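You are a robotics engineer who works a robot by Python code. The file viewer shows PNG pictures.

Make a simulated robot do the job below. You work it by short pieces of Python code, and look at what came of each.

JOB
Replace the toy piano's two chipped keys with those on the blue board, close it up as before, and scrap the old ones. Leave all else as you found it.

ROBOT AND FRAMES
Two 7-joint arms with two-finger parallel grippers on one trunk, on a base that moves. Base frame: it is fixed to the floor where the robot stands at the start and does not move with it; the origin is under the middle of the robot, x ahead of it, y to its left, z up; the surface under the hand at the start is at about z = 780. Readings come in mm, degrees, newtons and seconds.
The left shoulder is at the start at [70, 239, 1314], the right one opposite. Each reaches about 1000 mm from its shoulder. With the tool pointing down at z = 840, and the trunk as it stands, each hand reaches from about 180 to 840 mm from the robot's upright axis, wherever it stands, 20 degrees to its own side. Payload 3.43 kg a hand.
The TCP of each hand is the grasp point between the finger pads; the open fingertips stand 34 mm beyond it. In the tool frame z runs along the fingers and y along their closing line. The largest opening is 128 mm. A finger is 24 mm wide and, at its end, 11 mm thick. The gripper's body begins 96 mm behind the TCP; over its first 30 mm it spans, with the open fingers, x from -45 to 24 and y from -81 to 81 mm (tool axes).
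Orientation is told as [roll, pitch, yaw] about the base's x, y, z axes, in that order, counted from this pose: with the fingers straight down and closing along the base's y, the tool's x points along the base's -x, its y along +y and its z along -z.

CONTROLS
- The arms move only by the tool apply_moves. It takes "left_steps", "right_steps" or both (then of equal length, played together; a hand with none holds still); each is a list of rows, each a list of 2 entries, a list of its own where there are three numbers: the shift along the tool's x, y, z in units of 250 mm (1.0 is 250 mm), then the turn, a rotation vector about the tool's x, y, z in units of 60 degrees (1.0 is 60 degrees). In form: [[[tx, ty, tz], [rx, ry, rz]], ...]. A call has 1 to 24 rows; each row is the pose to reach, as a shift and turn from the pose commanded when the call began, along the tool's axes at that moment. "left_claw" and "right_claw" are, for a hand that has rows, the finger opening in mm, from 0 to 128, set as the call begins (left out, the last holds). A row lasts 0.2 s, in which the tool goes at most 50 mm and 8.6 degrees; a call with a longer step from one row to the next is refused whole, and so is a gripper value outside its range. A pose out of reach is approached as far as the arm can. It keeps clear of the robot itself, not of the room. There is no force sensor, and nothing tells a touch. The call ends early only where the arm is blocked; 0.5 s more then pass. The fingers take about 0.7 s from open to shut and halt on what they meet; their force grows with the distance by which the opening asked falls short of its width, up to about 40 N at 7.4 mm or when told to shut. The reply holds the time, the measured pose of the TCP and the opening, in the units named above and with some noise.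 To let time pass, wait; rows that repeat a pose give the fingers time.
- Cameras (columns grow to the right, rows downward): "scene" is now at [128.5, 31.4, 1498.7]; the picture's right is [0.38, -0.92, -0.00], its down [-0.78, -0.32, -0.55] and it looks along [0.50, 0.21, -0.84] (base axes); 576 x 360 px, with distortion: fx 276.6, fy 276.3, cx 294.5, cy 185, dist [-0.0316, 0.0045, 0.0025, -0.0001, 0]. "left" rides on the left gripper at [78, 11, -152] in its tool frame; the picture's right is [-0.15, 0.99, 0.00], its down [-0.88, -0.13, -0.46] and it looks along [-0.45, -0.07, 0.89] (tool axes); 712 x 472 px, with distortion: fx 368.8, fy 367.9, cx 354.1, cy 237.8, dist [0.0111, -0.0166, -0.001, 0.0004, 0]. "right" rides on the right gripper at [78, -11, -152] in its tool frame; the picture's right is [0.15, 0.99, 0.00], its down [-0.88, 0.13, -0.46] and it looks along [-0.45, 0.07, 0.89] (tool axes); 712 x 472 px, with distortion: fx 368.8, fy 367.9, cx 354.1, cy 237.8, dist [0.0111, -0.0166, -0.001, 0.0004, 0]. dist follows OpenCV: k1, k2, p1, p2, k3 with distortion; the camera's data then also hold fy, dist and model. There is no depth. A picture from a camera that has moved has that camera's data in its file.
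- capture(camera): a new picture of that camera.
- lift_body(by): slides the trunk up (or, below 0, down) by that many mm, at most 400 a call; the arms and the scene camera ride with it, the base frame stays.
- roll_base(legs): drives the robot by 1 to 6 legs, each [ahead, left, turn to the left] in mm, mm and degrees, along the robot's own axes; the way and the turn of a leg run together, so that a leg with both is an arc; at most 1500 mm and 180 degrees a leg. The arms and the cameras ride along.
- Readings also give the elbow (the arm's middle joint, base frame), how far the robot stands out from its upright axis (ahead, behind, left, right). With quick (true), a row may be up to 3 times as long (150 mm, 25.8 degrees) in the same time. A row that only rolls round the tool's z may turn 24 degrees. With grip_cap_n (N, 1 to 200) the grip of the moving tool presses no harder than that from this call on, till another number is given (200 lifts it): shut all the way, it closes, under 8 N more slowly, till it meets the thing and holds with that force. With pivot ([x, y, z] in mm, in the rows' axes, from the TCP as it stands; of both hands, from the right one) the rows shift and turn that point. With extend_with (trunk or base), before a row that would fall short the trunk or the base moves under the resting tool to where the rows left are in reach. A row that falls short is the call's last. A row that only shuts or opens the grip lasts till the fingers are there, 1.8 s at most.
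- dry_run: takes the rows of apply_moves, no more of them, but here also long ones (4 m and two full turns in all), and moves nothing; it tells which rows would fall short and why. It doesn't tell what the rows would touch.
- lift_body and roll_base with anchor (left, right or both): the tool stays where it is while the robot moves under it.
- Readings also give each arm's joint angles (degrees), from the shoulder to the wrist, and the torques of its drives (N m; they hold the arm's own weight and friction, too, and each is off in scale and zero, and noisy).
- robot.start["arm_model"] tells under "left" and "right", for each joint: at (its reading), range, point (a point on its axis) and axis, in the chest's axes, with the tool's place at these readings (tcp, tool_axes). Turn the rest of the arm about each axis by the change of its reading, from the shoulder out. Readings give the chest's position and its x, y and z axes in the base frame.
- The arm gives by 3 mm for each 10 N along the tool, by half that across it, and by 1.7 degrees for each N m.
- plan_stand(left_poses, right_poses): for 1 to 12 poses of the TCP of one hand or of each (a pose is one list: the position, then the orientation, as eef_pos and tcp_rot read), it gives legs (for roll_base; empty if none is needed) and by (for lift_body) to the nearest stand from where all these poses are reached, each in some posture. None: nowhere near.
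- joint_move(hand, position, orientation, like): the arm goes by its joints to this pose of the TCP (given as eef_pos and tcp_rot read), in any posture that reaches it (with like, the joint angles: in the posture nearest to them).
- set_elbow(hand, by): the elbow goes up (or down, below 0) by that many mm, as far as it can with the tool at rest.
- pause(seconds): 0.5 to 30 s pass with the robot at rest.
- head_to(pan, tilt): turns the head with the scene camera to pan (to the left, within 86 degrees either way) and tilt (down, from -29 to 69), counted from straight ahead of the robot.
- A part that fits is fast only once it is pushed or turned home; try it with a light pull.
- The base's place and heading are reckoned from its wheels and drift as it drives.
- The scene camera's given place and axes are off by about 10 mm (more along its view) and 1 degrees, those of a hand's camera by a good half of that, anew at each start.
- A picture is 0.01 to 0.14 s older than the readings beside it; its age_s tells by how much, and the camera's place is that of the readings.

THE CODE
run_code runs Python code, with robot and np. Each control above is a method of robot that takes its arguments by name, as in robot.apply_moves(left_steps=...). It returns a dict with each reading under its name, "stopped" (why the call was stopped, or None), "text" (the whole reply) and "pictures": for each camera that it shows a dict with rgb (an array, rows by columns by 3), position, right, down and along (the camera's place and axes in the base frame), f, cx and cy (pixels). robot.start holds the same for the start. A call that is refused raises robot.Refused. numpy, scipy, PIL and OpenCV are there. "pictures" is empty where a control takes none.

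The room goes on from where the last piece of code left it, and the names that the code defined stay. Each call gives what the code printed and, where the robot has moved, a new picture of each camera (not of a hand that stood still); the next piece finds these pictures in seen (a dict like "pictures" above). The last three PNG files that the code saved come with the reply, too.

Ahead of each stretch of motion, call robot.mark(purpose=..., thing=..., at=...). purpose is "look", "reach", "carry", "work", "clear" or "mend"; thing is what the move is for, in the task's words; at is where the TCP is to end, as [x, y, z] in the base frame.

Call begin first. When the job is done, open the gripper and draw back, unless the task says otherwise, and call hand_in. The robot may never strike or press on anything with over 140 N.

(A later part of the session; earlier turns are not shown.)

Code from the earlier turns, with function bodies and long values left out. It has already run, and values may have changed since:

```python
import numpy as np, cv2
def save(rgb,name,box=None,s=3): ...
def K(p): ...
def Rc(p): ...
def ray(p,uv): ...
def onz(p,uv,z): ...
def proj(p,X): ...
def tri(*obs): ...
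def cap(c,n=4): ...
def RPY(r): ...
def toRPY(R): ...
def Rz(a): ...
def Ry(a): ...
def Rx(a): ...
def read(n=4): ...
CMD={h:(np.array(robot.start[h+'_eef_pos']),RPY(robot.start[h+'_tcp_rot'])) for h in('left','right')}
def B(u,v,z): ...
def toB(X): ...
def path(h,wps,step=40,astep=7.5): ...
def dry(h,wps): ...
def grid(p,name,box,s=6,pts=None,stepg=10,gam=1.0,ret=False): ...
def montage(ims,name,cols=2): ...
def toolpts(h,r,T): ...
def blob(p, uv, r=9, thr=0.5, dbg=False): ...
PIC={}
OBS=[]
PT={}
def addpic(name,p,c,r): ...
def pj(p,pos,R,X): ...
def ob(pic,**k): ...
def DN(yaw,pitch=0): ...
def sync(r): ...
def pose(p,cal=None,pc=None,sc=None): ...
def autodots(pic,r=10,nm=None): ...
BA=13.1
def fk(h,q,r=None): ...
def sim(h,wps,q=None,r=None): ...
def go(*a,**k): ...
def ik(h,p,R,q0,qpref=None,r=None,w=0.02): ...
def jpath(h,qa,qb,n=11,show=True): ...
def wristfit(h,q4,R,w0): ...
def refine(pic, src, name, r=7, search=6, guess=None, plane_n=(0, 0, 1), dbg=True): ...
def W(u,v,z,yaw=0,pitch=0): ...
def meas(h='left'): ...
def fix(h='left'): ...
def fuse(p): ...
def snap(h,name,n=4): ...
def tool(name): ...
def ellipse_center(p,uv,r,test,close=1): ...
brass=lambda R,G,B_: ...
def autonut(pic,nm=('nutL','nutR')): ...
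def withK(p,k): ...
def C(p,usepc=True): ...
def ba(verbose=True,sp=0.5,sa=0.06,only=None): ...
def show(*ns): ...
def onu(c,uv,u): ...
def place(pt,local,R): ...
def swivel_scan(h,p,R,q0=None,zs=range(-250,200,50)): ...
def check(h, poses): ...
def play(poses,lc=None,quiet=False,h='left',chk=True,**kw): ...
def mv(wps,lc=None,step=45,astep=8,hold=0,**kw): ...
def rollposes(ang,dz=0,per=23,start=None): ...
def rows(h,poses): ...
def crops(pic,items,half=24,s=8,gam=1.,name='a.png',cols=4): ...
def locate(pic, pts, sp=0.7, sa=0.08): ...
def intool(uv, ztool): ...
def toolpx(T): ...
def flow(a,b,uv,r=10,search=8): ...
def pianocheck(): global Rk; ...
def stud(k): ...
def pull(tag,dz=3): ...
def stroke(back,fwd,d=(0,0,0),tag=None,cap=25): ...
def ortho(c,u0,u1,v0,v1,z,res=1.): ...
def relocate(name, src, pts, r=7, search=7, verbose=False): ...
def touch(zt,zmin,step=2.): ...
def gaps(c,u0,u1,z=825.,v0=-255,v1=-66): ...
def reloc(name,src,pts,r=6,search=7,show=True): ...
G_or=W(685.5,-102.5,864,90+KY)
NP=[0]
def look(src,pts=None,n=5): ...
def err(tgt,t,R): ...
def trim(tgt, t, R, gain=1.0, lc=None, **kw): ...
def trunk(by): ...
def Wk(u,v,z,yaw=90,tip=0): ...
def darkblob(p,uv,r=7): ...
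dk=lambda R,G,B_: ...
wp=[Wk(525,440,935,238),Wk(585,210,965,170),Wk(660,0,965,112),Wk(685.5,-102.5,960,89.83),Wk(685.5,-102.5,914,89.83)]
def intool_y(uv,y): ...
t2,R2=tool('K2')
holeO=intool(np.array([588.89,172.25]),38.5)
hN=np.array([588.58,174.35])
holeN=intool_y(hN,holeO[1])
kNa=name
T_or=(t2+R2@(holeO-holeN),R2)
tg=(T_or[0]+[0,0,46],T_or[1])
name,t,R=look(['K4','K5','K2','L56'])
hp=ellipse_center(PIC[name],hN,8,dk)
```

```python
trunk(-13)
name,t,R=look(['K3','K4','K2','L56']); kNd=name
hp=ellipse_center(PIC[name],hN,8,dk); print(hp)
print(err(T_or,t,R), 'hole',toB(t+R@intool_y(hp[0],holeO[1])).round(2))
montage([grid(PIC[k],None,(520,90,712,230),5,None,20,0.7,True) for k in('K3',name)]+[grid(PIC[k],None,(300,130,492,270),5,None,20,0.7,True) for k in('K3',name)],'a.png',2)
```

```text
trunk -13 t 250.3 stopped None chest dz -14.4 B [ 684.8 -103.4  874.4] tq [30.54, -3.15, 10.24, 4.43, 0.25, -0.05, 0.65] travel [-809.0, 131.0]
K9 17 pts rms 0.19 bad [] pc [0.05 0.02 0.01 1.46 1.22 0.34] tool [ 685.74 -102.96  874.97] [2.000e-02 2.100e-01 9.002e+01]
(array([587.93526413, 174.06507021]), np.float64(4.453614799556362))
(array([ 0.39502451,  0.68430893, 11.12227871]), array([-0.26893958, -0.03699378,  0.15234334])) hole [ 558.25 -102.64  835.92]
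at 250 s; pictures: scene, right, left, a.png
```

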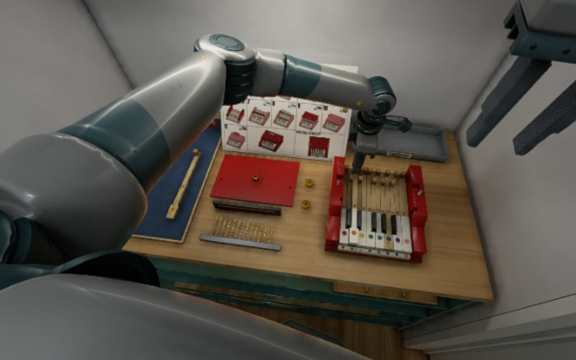

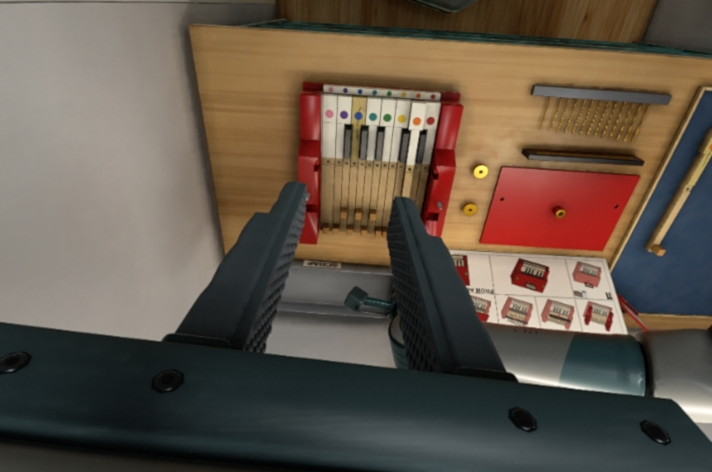

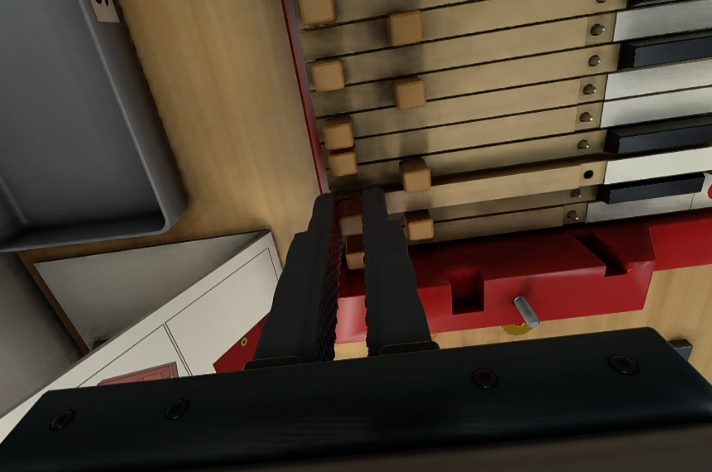

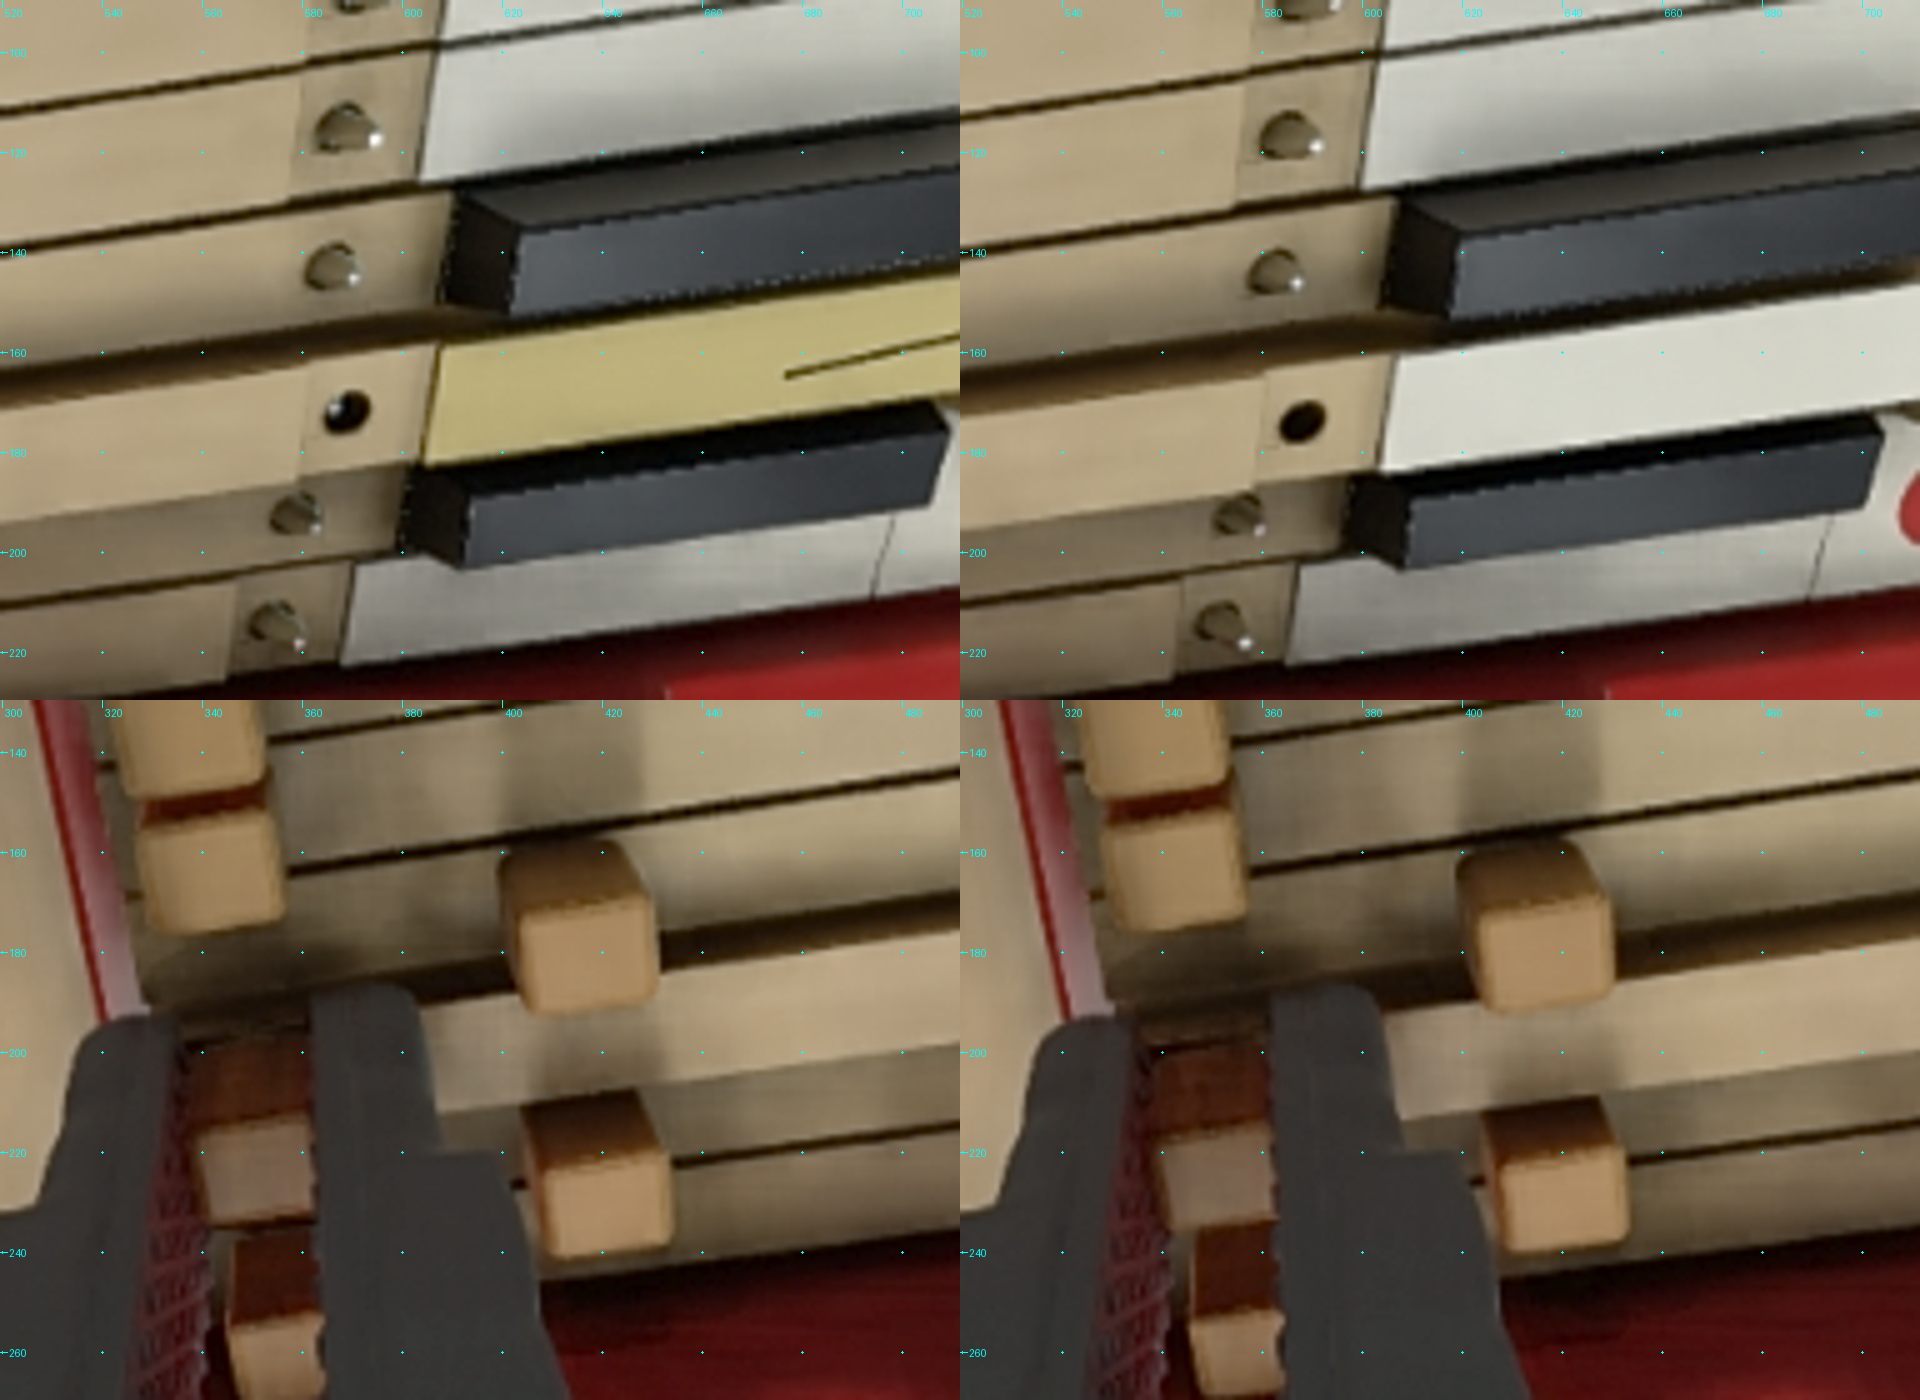

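```python
trunk(-11)
name,t,R=look(['K2','K3','K4','L56']); kNe=name
print(err(T_or,t,R), 'hole',toB(t+R@holeN).round(2))
montage([grid(PIC[k],None,(520,90,712,230),5,None,20,0.7,True) for k in('K2',name)]+[grid(PIC[k],None,(300,130,492,270),5,None,20,0.7,True) for k in('K2',name)],'a.png',2)
```

```text
trunk -11 t 251.1 stopped None chest dz -8.6 B [ 684.9 -102.7  863.8] tq [29.68, -2.47, 9.24, 4.72, 0.29, -0.07, 0.66] travel [-798.0, 142.0]
K10 18 pts rms 0.26 bad ['h4'] pc [ 0.03 -0.04  0.01  0.76  0.09  1.08] tool [ 685.81 -102.95  864.59] [6.000e-02 3.100e-01 8.999e+01]
(array([0.47001665, 0.69059466, 0.74082606]), array([-0.36956803,  0.00326626,  0.12167397])) hole [ 558.3  -102.67  826.23]
at 251 s; pictures: scene, right, left, a.png
```

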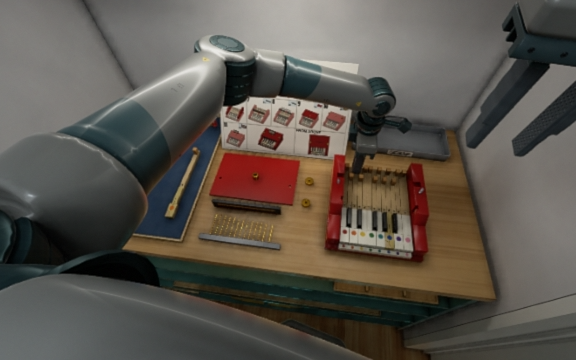

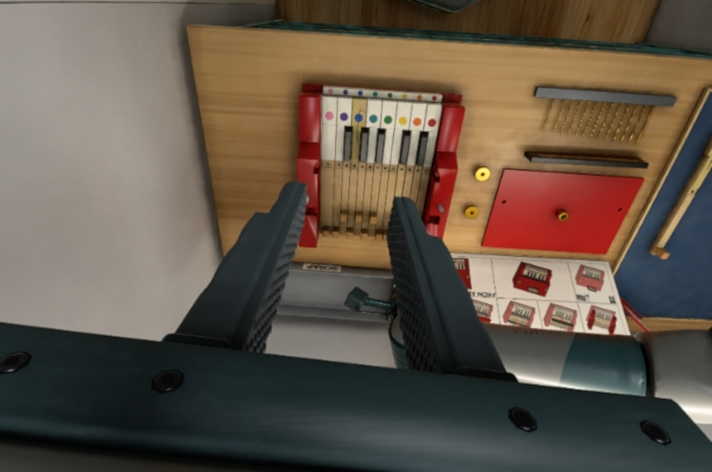

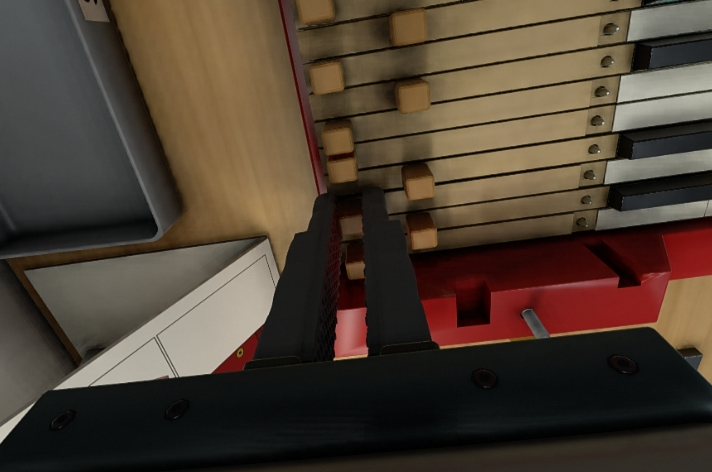

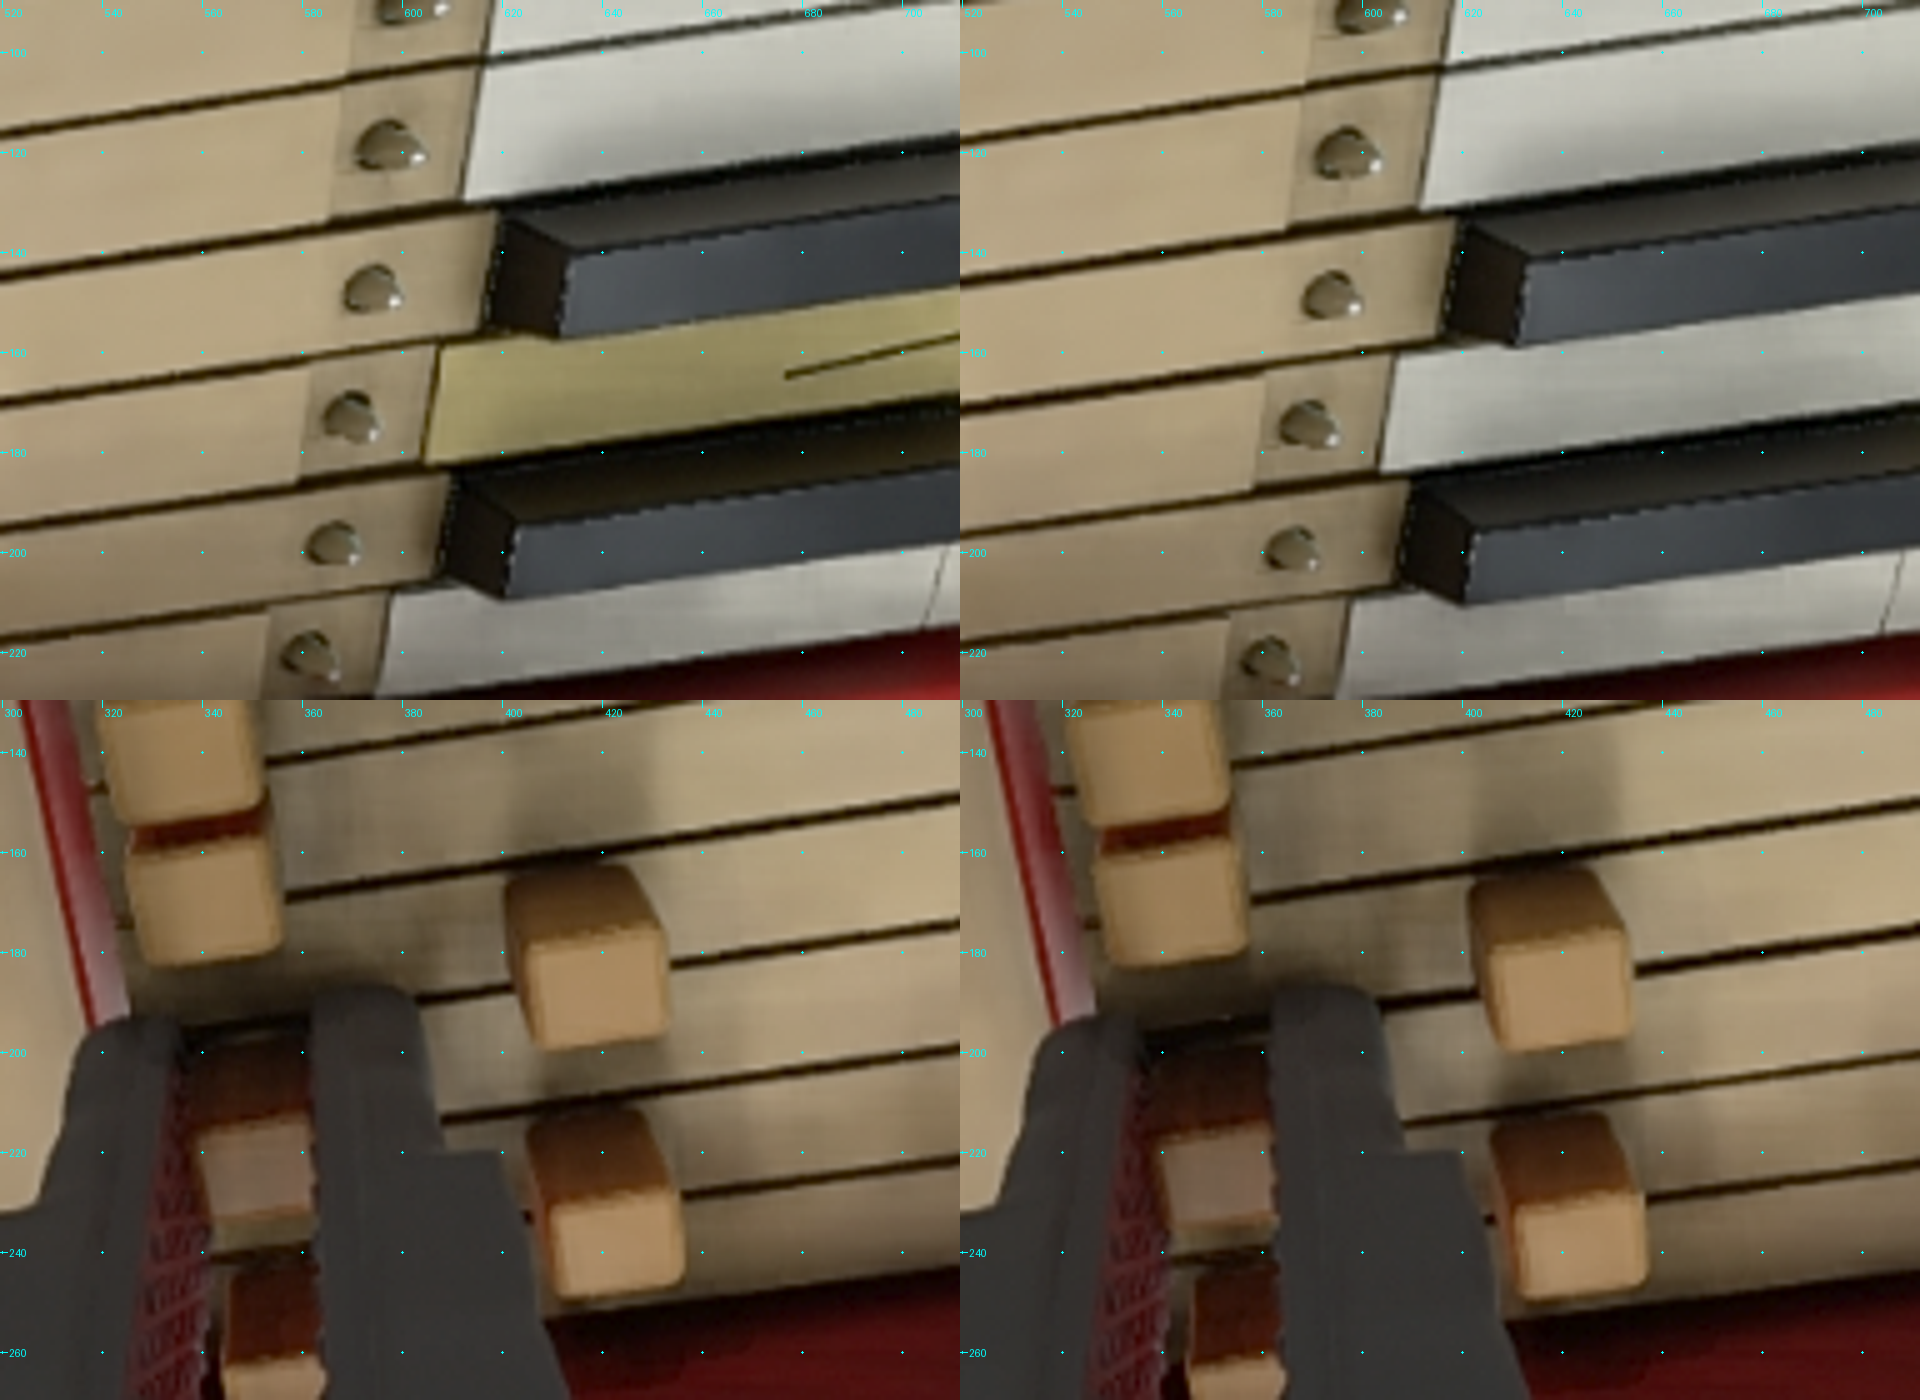

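```python
robot.mark(purpose="clear",thing="new orange key",at=[float(x) for x in B(685.5,-103,893)])
play([CMD['left']],lc=22,quiet=True)
p,Rr=CMD['left']
mv([(p+[0,0,29],Rr)],step=15,quiet=True)
name,t,R=look(['K4','K5','K2','L56']); kNf=name
G_bl=W(685.5,-198.4,864,89.83)
robot.mark(purpose="reach",thing="chipped blue key",at=[float(x) for x in G_bl[0]])
mv([W(685.5,-150,895,89.83),W(685.5,-198.4,890,89.83)],step=35,hold=1)
BF=['p5','p6','p7','p8','p9','p4','h5','h6','h7','h8','h9','h10','grn','teal','pur','pink','yel']
name,t,R=look(['K5','K4','K2','L56'],BF); kB0=name
save(PIC[name]['rgb'],'a.png',None,2); save(PIC[kNf]['rgb'],'b.png',None,2)
print({k:toB(v).round(1) for k,v in PT.items() if k[0] in 'ph'})
```

```text
K11 20 pts rms 0.19 bad ['h4'] pc [ 0.04  0.02  0.04 -0.29 -0.09 -0.22] tool [ 684.78 -103.5   890.74] [ 0.    0.28 89.96]
t 254.3 B [ 687.3 -196.9  891.5] rpy [0.1, 0.1, 103.1] err [1.8 1.5 1.5] [-0.1  0.1  0.2] gap 22.0 q [77.7, 0.4, -100.7, 57.8, -95.0, 74.2, -17.8] elb [ 554.  104. 1223.] tq [32.01, -4.07, 9.03, 4.28, 0.18, -0.05, 0.7]
Traceback (most recent call last):
  File "code104", line 11, in <module>
    name,t,R=look(['K5','K4','K2','L56'],BF); kB0=name
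             ~~~~^^^^^^^^^^^^^^^^^^^^^^^^^^^
  File "code89", line 4, in look
    NP[0]+=1; name='K%d'%NP[0]; snap('left',name,n); t,R=reloc(name,src,pts or FIX); return name,t,R
                                                         ~~~~~^^^^^^^^^^^^^^^^^^^^^
  File "code88", line 6, in reloc
    uv=proj(C(name),PT[n])
                    ~~^^^
KeyError: 'p9'
at 254 s; pictures: scene, left
```

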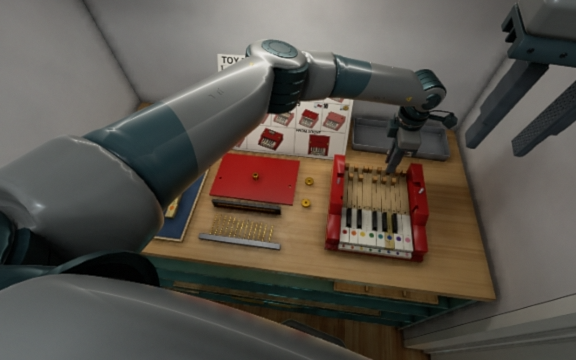

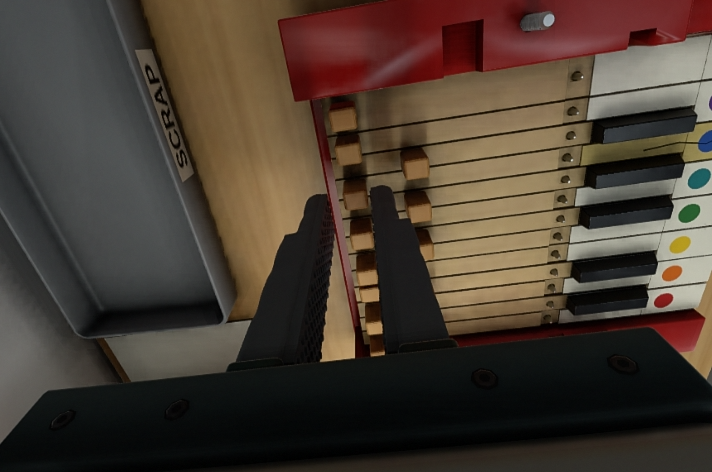

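```python
print({k:list(toB(v).round(1)) for k,v in PT.items()})
kB0='K%d'%NP[0]
BF=[k for k in ['p1','p2','p4','p5','p6','p7','p8','h5','h6','h7','h8','h9','h10','grn','teal','pur','pink','yel','red'] if k in PT]
t,R=reloc(kB0,['K5','K4','K2','L56'],BF)
print(err(G_bl,t,R))
save(PIC[kB0]['rgb'],'a.png',None,2); save(PIC[kNf]['rgb'],'b.png',None,2)
print(sorted({o[0] for o in OBS if o[1]=='h10'}))
```

```text
{'grn': [np.float64(475.9), np.float64(-149.3), np.float64(827.1)], 'lidBL': [np.float64(707.6), np.float64(-32.1), np.float64(874.6)], 'lidBR': [np.float64(706.3), np.float64(-291.1), np.float64(875.4)], 'lidFL': [np.float64(538.1), np.float64(-31.5), np.float64(874.2)], 'lidFR': [np.float64(537.6), np.float64(-290.4), np.float64(875.9)], 'nutL': [np.float64(602.8), np.float64(-48.7), np.float64(888.5)], 'nutR': [np.float64(602.1), np.float64(-273.7), np.float64(889.2)], 'pink': [np.float64(475.5), np.float64(-243.5), np.float64(827.0)], 'pur': [np.float64(475.6), np.float64(-219.6), np.float64(827.2)], 'red': [np.float64(476.1), np.float64(-78.7), np.float64(826.9)], 's1': [np.float64(755.0), np.float64(-61.7), np.float64(790.5)], 's2': [np.float64(777.8), np.float64(-10.1), np.float64(830.2)], 's3': [np.float64(777.1), np.float64(46.7), np.float64(830.6)], 's4': [np.float64(778.8), np.float64(150.2), np.float64(834.9)], 's5': [np.float64(785.9), np.float64(202.6), np.float64(847.4)], 's6': [np.float64(822.7), np.float64(-25.5), np.float64(908.0)], 's7': [np.float64(819.3), np.float64(132.0), np.float64(913.0)], 's8': [np.float64(816.7), np.float64(221.0), np.float64(898.8)], 'teal': [np.float64(475.8), np.float64(-172.7), np.float64(827.2)], 'yel': [np.float64(476.0), np.float64(-125.8), np.float64(827.1)], 'nutpic': [np.float64(837.8), np.float64(-51.7), np.float64(934.3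)], 'shBL': [np.float64(749.4), np.float64(348.1), np.float64(785.1)], 'sock': [np.float64(855.8), np.float64(421.1), np.float64(804.4)], 'ledgeL': [np.float64(609.4), np.float64(-116.8), np.float64(899.6)], 'ledgeR': [np.float64(608.6), np.float64(-206.3), np.float64(900.6)], 'pBL': [np.float64(614.5), np.float64(-122.5), np.float64(906.7)], 'pTL': [np.float64(615.7), np.float64(-122.6), np.float64(947.6)], 'pTR': [np.float64(615.4), np.float64(-200.8), np.float64(947.6)], 'stTLb': [np.float64(619.5), np.float64(-117.2), np.float64(953.0)], 'stTLf': [np.float64(615.8), np.float64(-117.1), np.float64(952.5)], 'stTRb': [np.float64(619.7), np.float64(-206.6), np.float64(952.5)], 'stTRf': [np.float64(615.2), np.float64(-206.2), np.float64(952.7)], 'knob': [np.float64(617.6), np.float64(-161.3), np.float64(893.0)], 'studL': [np.float64(603.1), np.float64(-48.7), np.float64(885.7)], 'studR': [np.float64(599.6), np.float64(-270.3), np.float64(892.6)], 'red2': [np.float64(476.8), np.float64(-78.4), np.float64(827.6)], 'yel2': [np.float64(476.7), np.float64(-125.5), np.float64(827.9)], 'grn2': [np.float64(476.6), np.float64(-148.9), np.float64(828.0)], 'teal2': [np.float64(476.6), np.float64(-172.2), np.float64(828.2)], 'pur2': [np.float64(476.3), np.float64(-219.0), np.float64(828.3)], 'pink2': [np.float64(476.9), np.float64(-243.5), np.float64(826.0)], 'barLB': [np.float64(637.9), np.float64(-45.5), np.float64(864.6)], 'barLF': [np.float64(623.5), np.float64(-45.2), np.float64(864.0)], 'ckLFi': [np.float64(536.4), np.float64(-63.7), np.float64(865.7)], 'ckLFo': [np.float64(536.4), np.float64(-32.6), np.float64(866.3)], 'ckRBi': [np.float64(704.5), np.float64(-258.1), np.float64(867.2)], 'hPinkBL': [np.float64(690.8), np.float64(-238.5), np.float64(847.2)], 'hPinkFL': [np.float64(682.4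), np.float64(-238.0), np.float64(837.5)], 'railLB': [np.float64(559.3), np.float64(-59.5), np.float64(865.9)], 'railLF': [np.float64(550.5), np.float64(-59.5), np.float64(866.4)], 'rod1': [np.float64(692.7), np.float64(-244.1), np.float64(860.3)], 'rod2': [np.float64(694.0), np.float64(-225.4), np.float64(860.0)], 'tnutA': [np.float64(572.8), np.float64(45.0), np.float64(777.5)], 'tnutB': [np.float64(663.1), np.float64(54.6), np.float64(759.7)], 'rod10': [np.float64(702.1), np.float64(-116.7), np.float64(860.5)], 'rod7': [np.float64(699.0), np.float64(-158.1), np.float64(860.6)], 'rod8': [np.float64(700.1), np.float64(-144.6), np.float64(860.5)], 'rod9': [np.float64(701.0), np.float64(-130.7), np.float64(860.5)], 'ckLBi': [np.float64(702.2), np.float64(-67.8), np.float64(871.9)], 'h1': [np.float64(686.0), np.float64(-75.1), np.float64(848.2)], 'h10': [np.float64(685.1), np.float64(-197.9), np.float64(849.2)], 'h2': [np.float64(649.4), np.float64(-90.5), np.float64(850.8)], 'h3': [np.float64(685.6), np.float64(-103.4), np.float64(849.6)], 'h4': [np.float64(650.4), np.float64(-116.4), np.float64(847.1)], 'h5': [np.float64(685.6), np.float64(-131.6), np.float64(849.6)], 'h6': [np.float64(685.8), np.float64(-144.8), np.float64(848.5)], 'h7': [np.float64(650.4), np.float64(-157.9), np.float64(847.3)], 'h8': [np.float64(685.7), np.float64(-171.7), np.float64(849.0)], 'h9': [np.float64(650.1), np.float64(-184.9), np.float64(848.4)], 'nLFi': [np.float64(621.7), np.float64(-64.0), np.float64(865.4)], 'nLFo': [np.float64(622.2), np.float64(-45.0), np.float64(867.2)], 'p1': [np.float64(558.0), np.float64(-74.3), np.float64(830.8)], 'p2': [np.float64(558.1), np.float64(-88.3), np.float64(830.5)], 'p3': [np.float64(557.8), np.float64(-102.2), np.float64(830.5)], 'p4': [np.float64(557.7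), np.float64(-116.1), np.float64(830.4)], 'p5': [np.float64(557.6), np.float64(-130.5), np.float64(830.5)], 'p6': [np.float64(557.8), np.float64(-144.4), np.float64(830.8)], 'p7': [np.float64(557.6), np.float64(-157.8), np.float64(830.6)], 'p8': [np.float64(557.4), np.float64(-171.1), np.float64(830.3)], 'sLBo': [np.float64(560.7), np.float64(-58.3), np.float64(867.1)], 'sLFo': [np.float64(550.3), np.float64(-58.5), np.float64(867.8)]}
K12 10 pts rms 0.66 bad ['p1', 'p6', 'p7', 'p8'] pc [-0.03 -0.06 -0.04  0.93  0.61  0.27] tool [ 688.02 -196.57  892.32] [ 0.17  0.11 90.11]
(array([ 2.52421263,  1.82750402, 28.32336781]), array([-0.10571851,  0.16862919,  0.28002605]))
['L46', 'L56']
at 254 s; pictures: a.png, b.png
```

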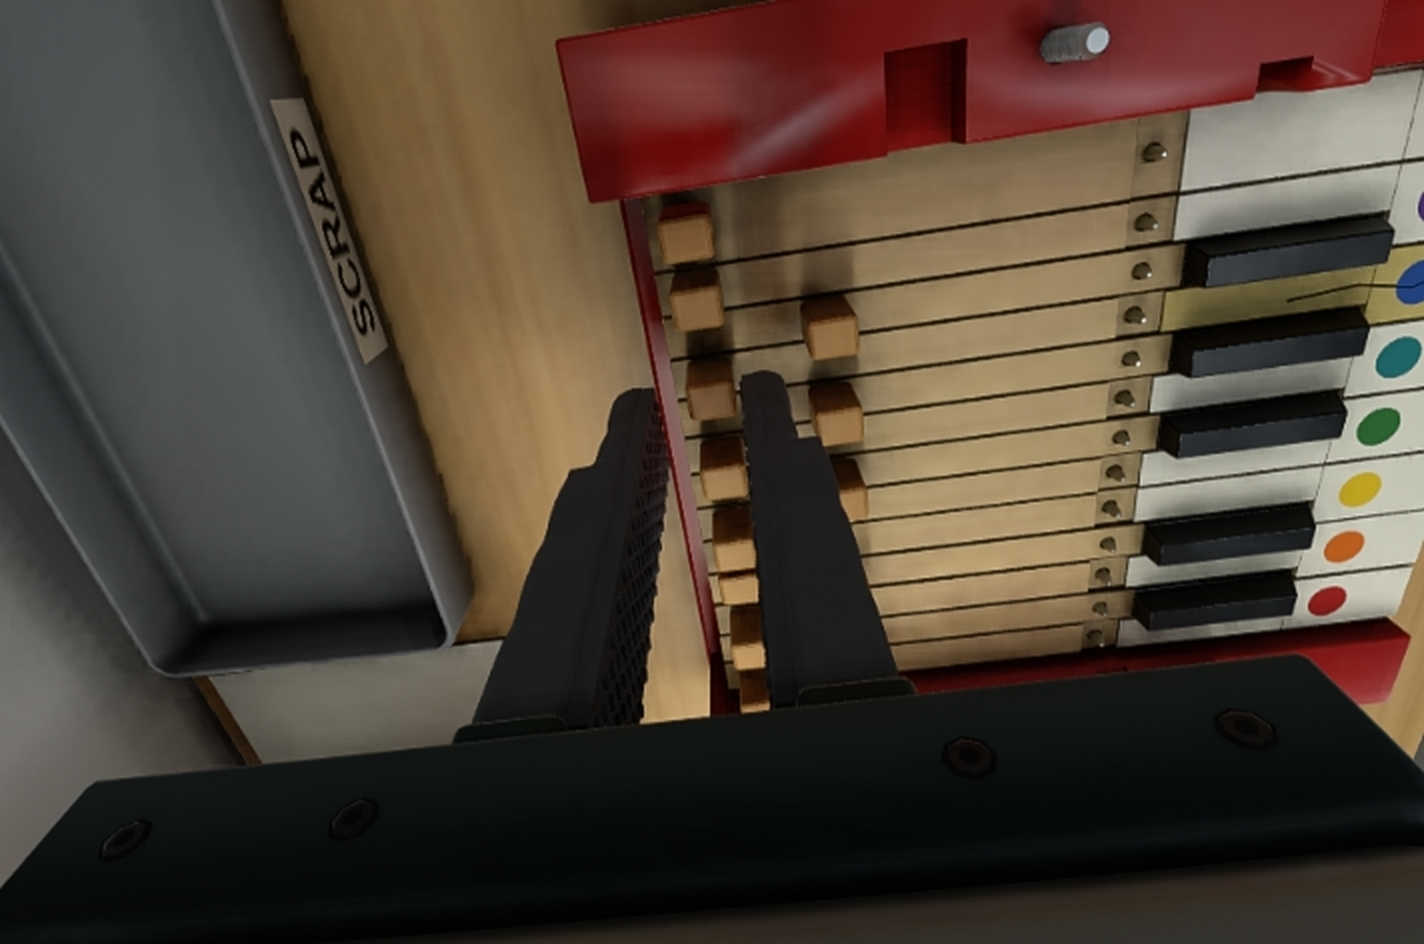

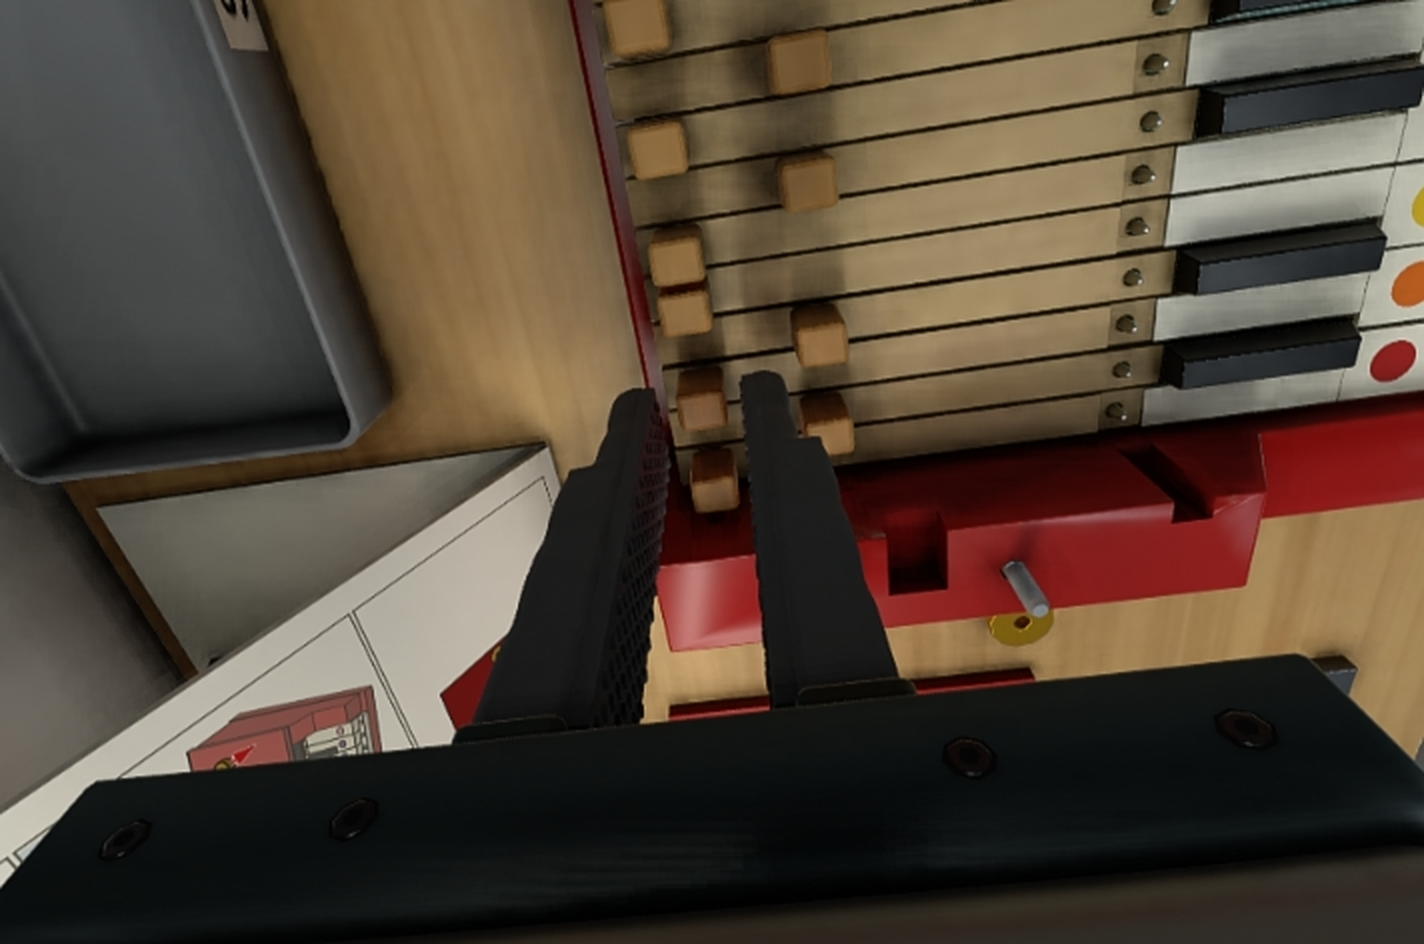

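```python
grid(PIC[kB0],'a.png',(490,0,712,240),7,[proj(C(kB0),B(557.7,v,830.6)) for v in(-171.1,-184.6,-198.1,-211.5,-225,-243.5)]+[proj(C(kB0),B(602.6,-274.2,885.7))],10,0.8)
grid(PIC[kB0],'b.png',(270,0,500,250),7,[proj(C(kB0),PT[k]) for k in('h10','h9','h8')],10,0.7)
print(gaps(C(kB0),575,600,824.8), gaps(C(kB0),655,668,824.))
```

```text
[ -79.51  -93.39 -107.98 -121.8  -136.17 -149.72 -163.17 -176.74 -190.2
 -203.77 -217.2  -230.75] [-190.06 -203.7  -217.15 -230.77]
at 254 s; pictures: a.png, b.png
```

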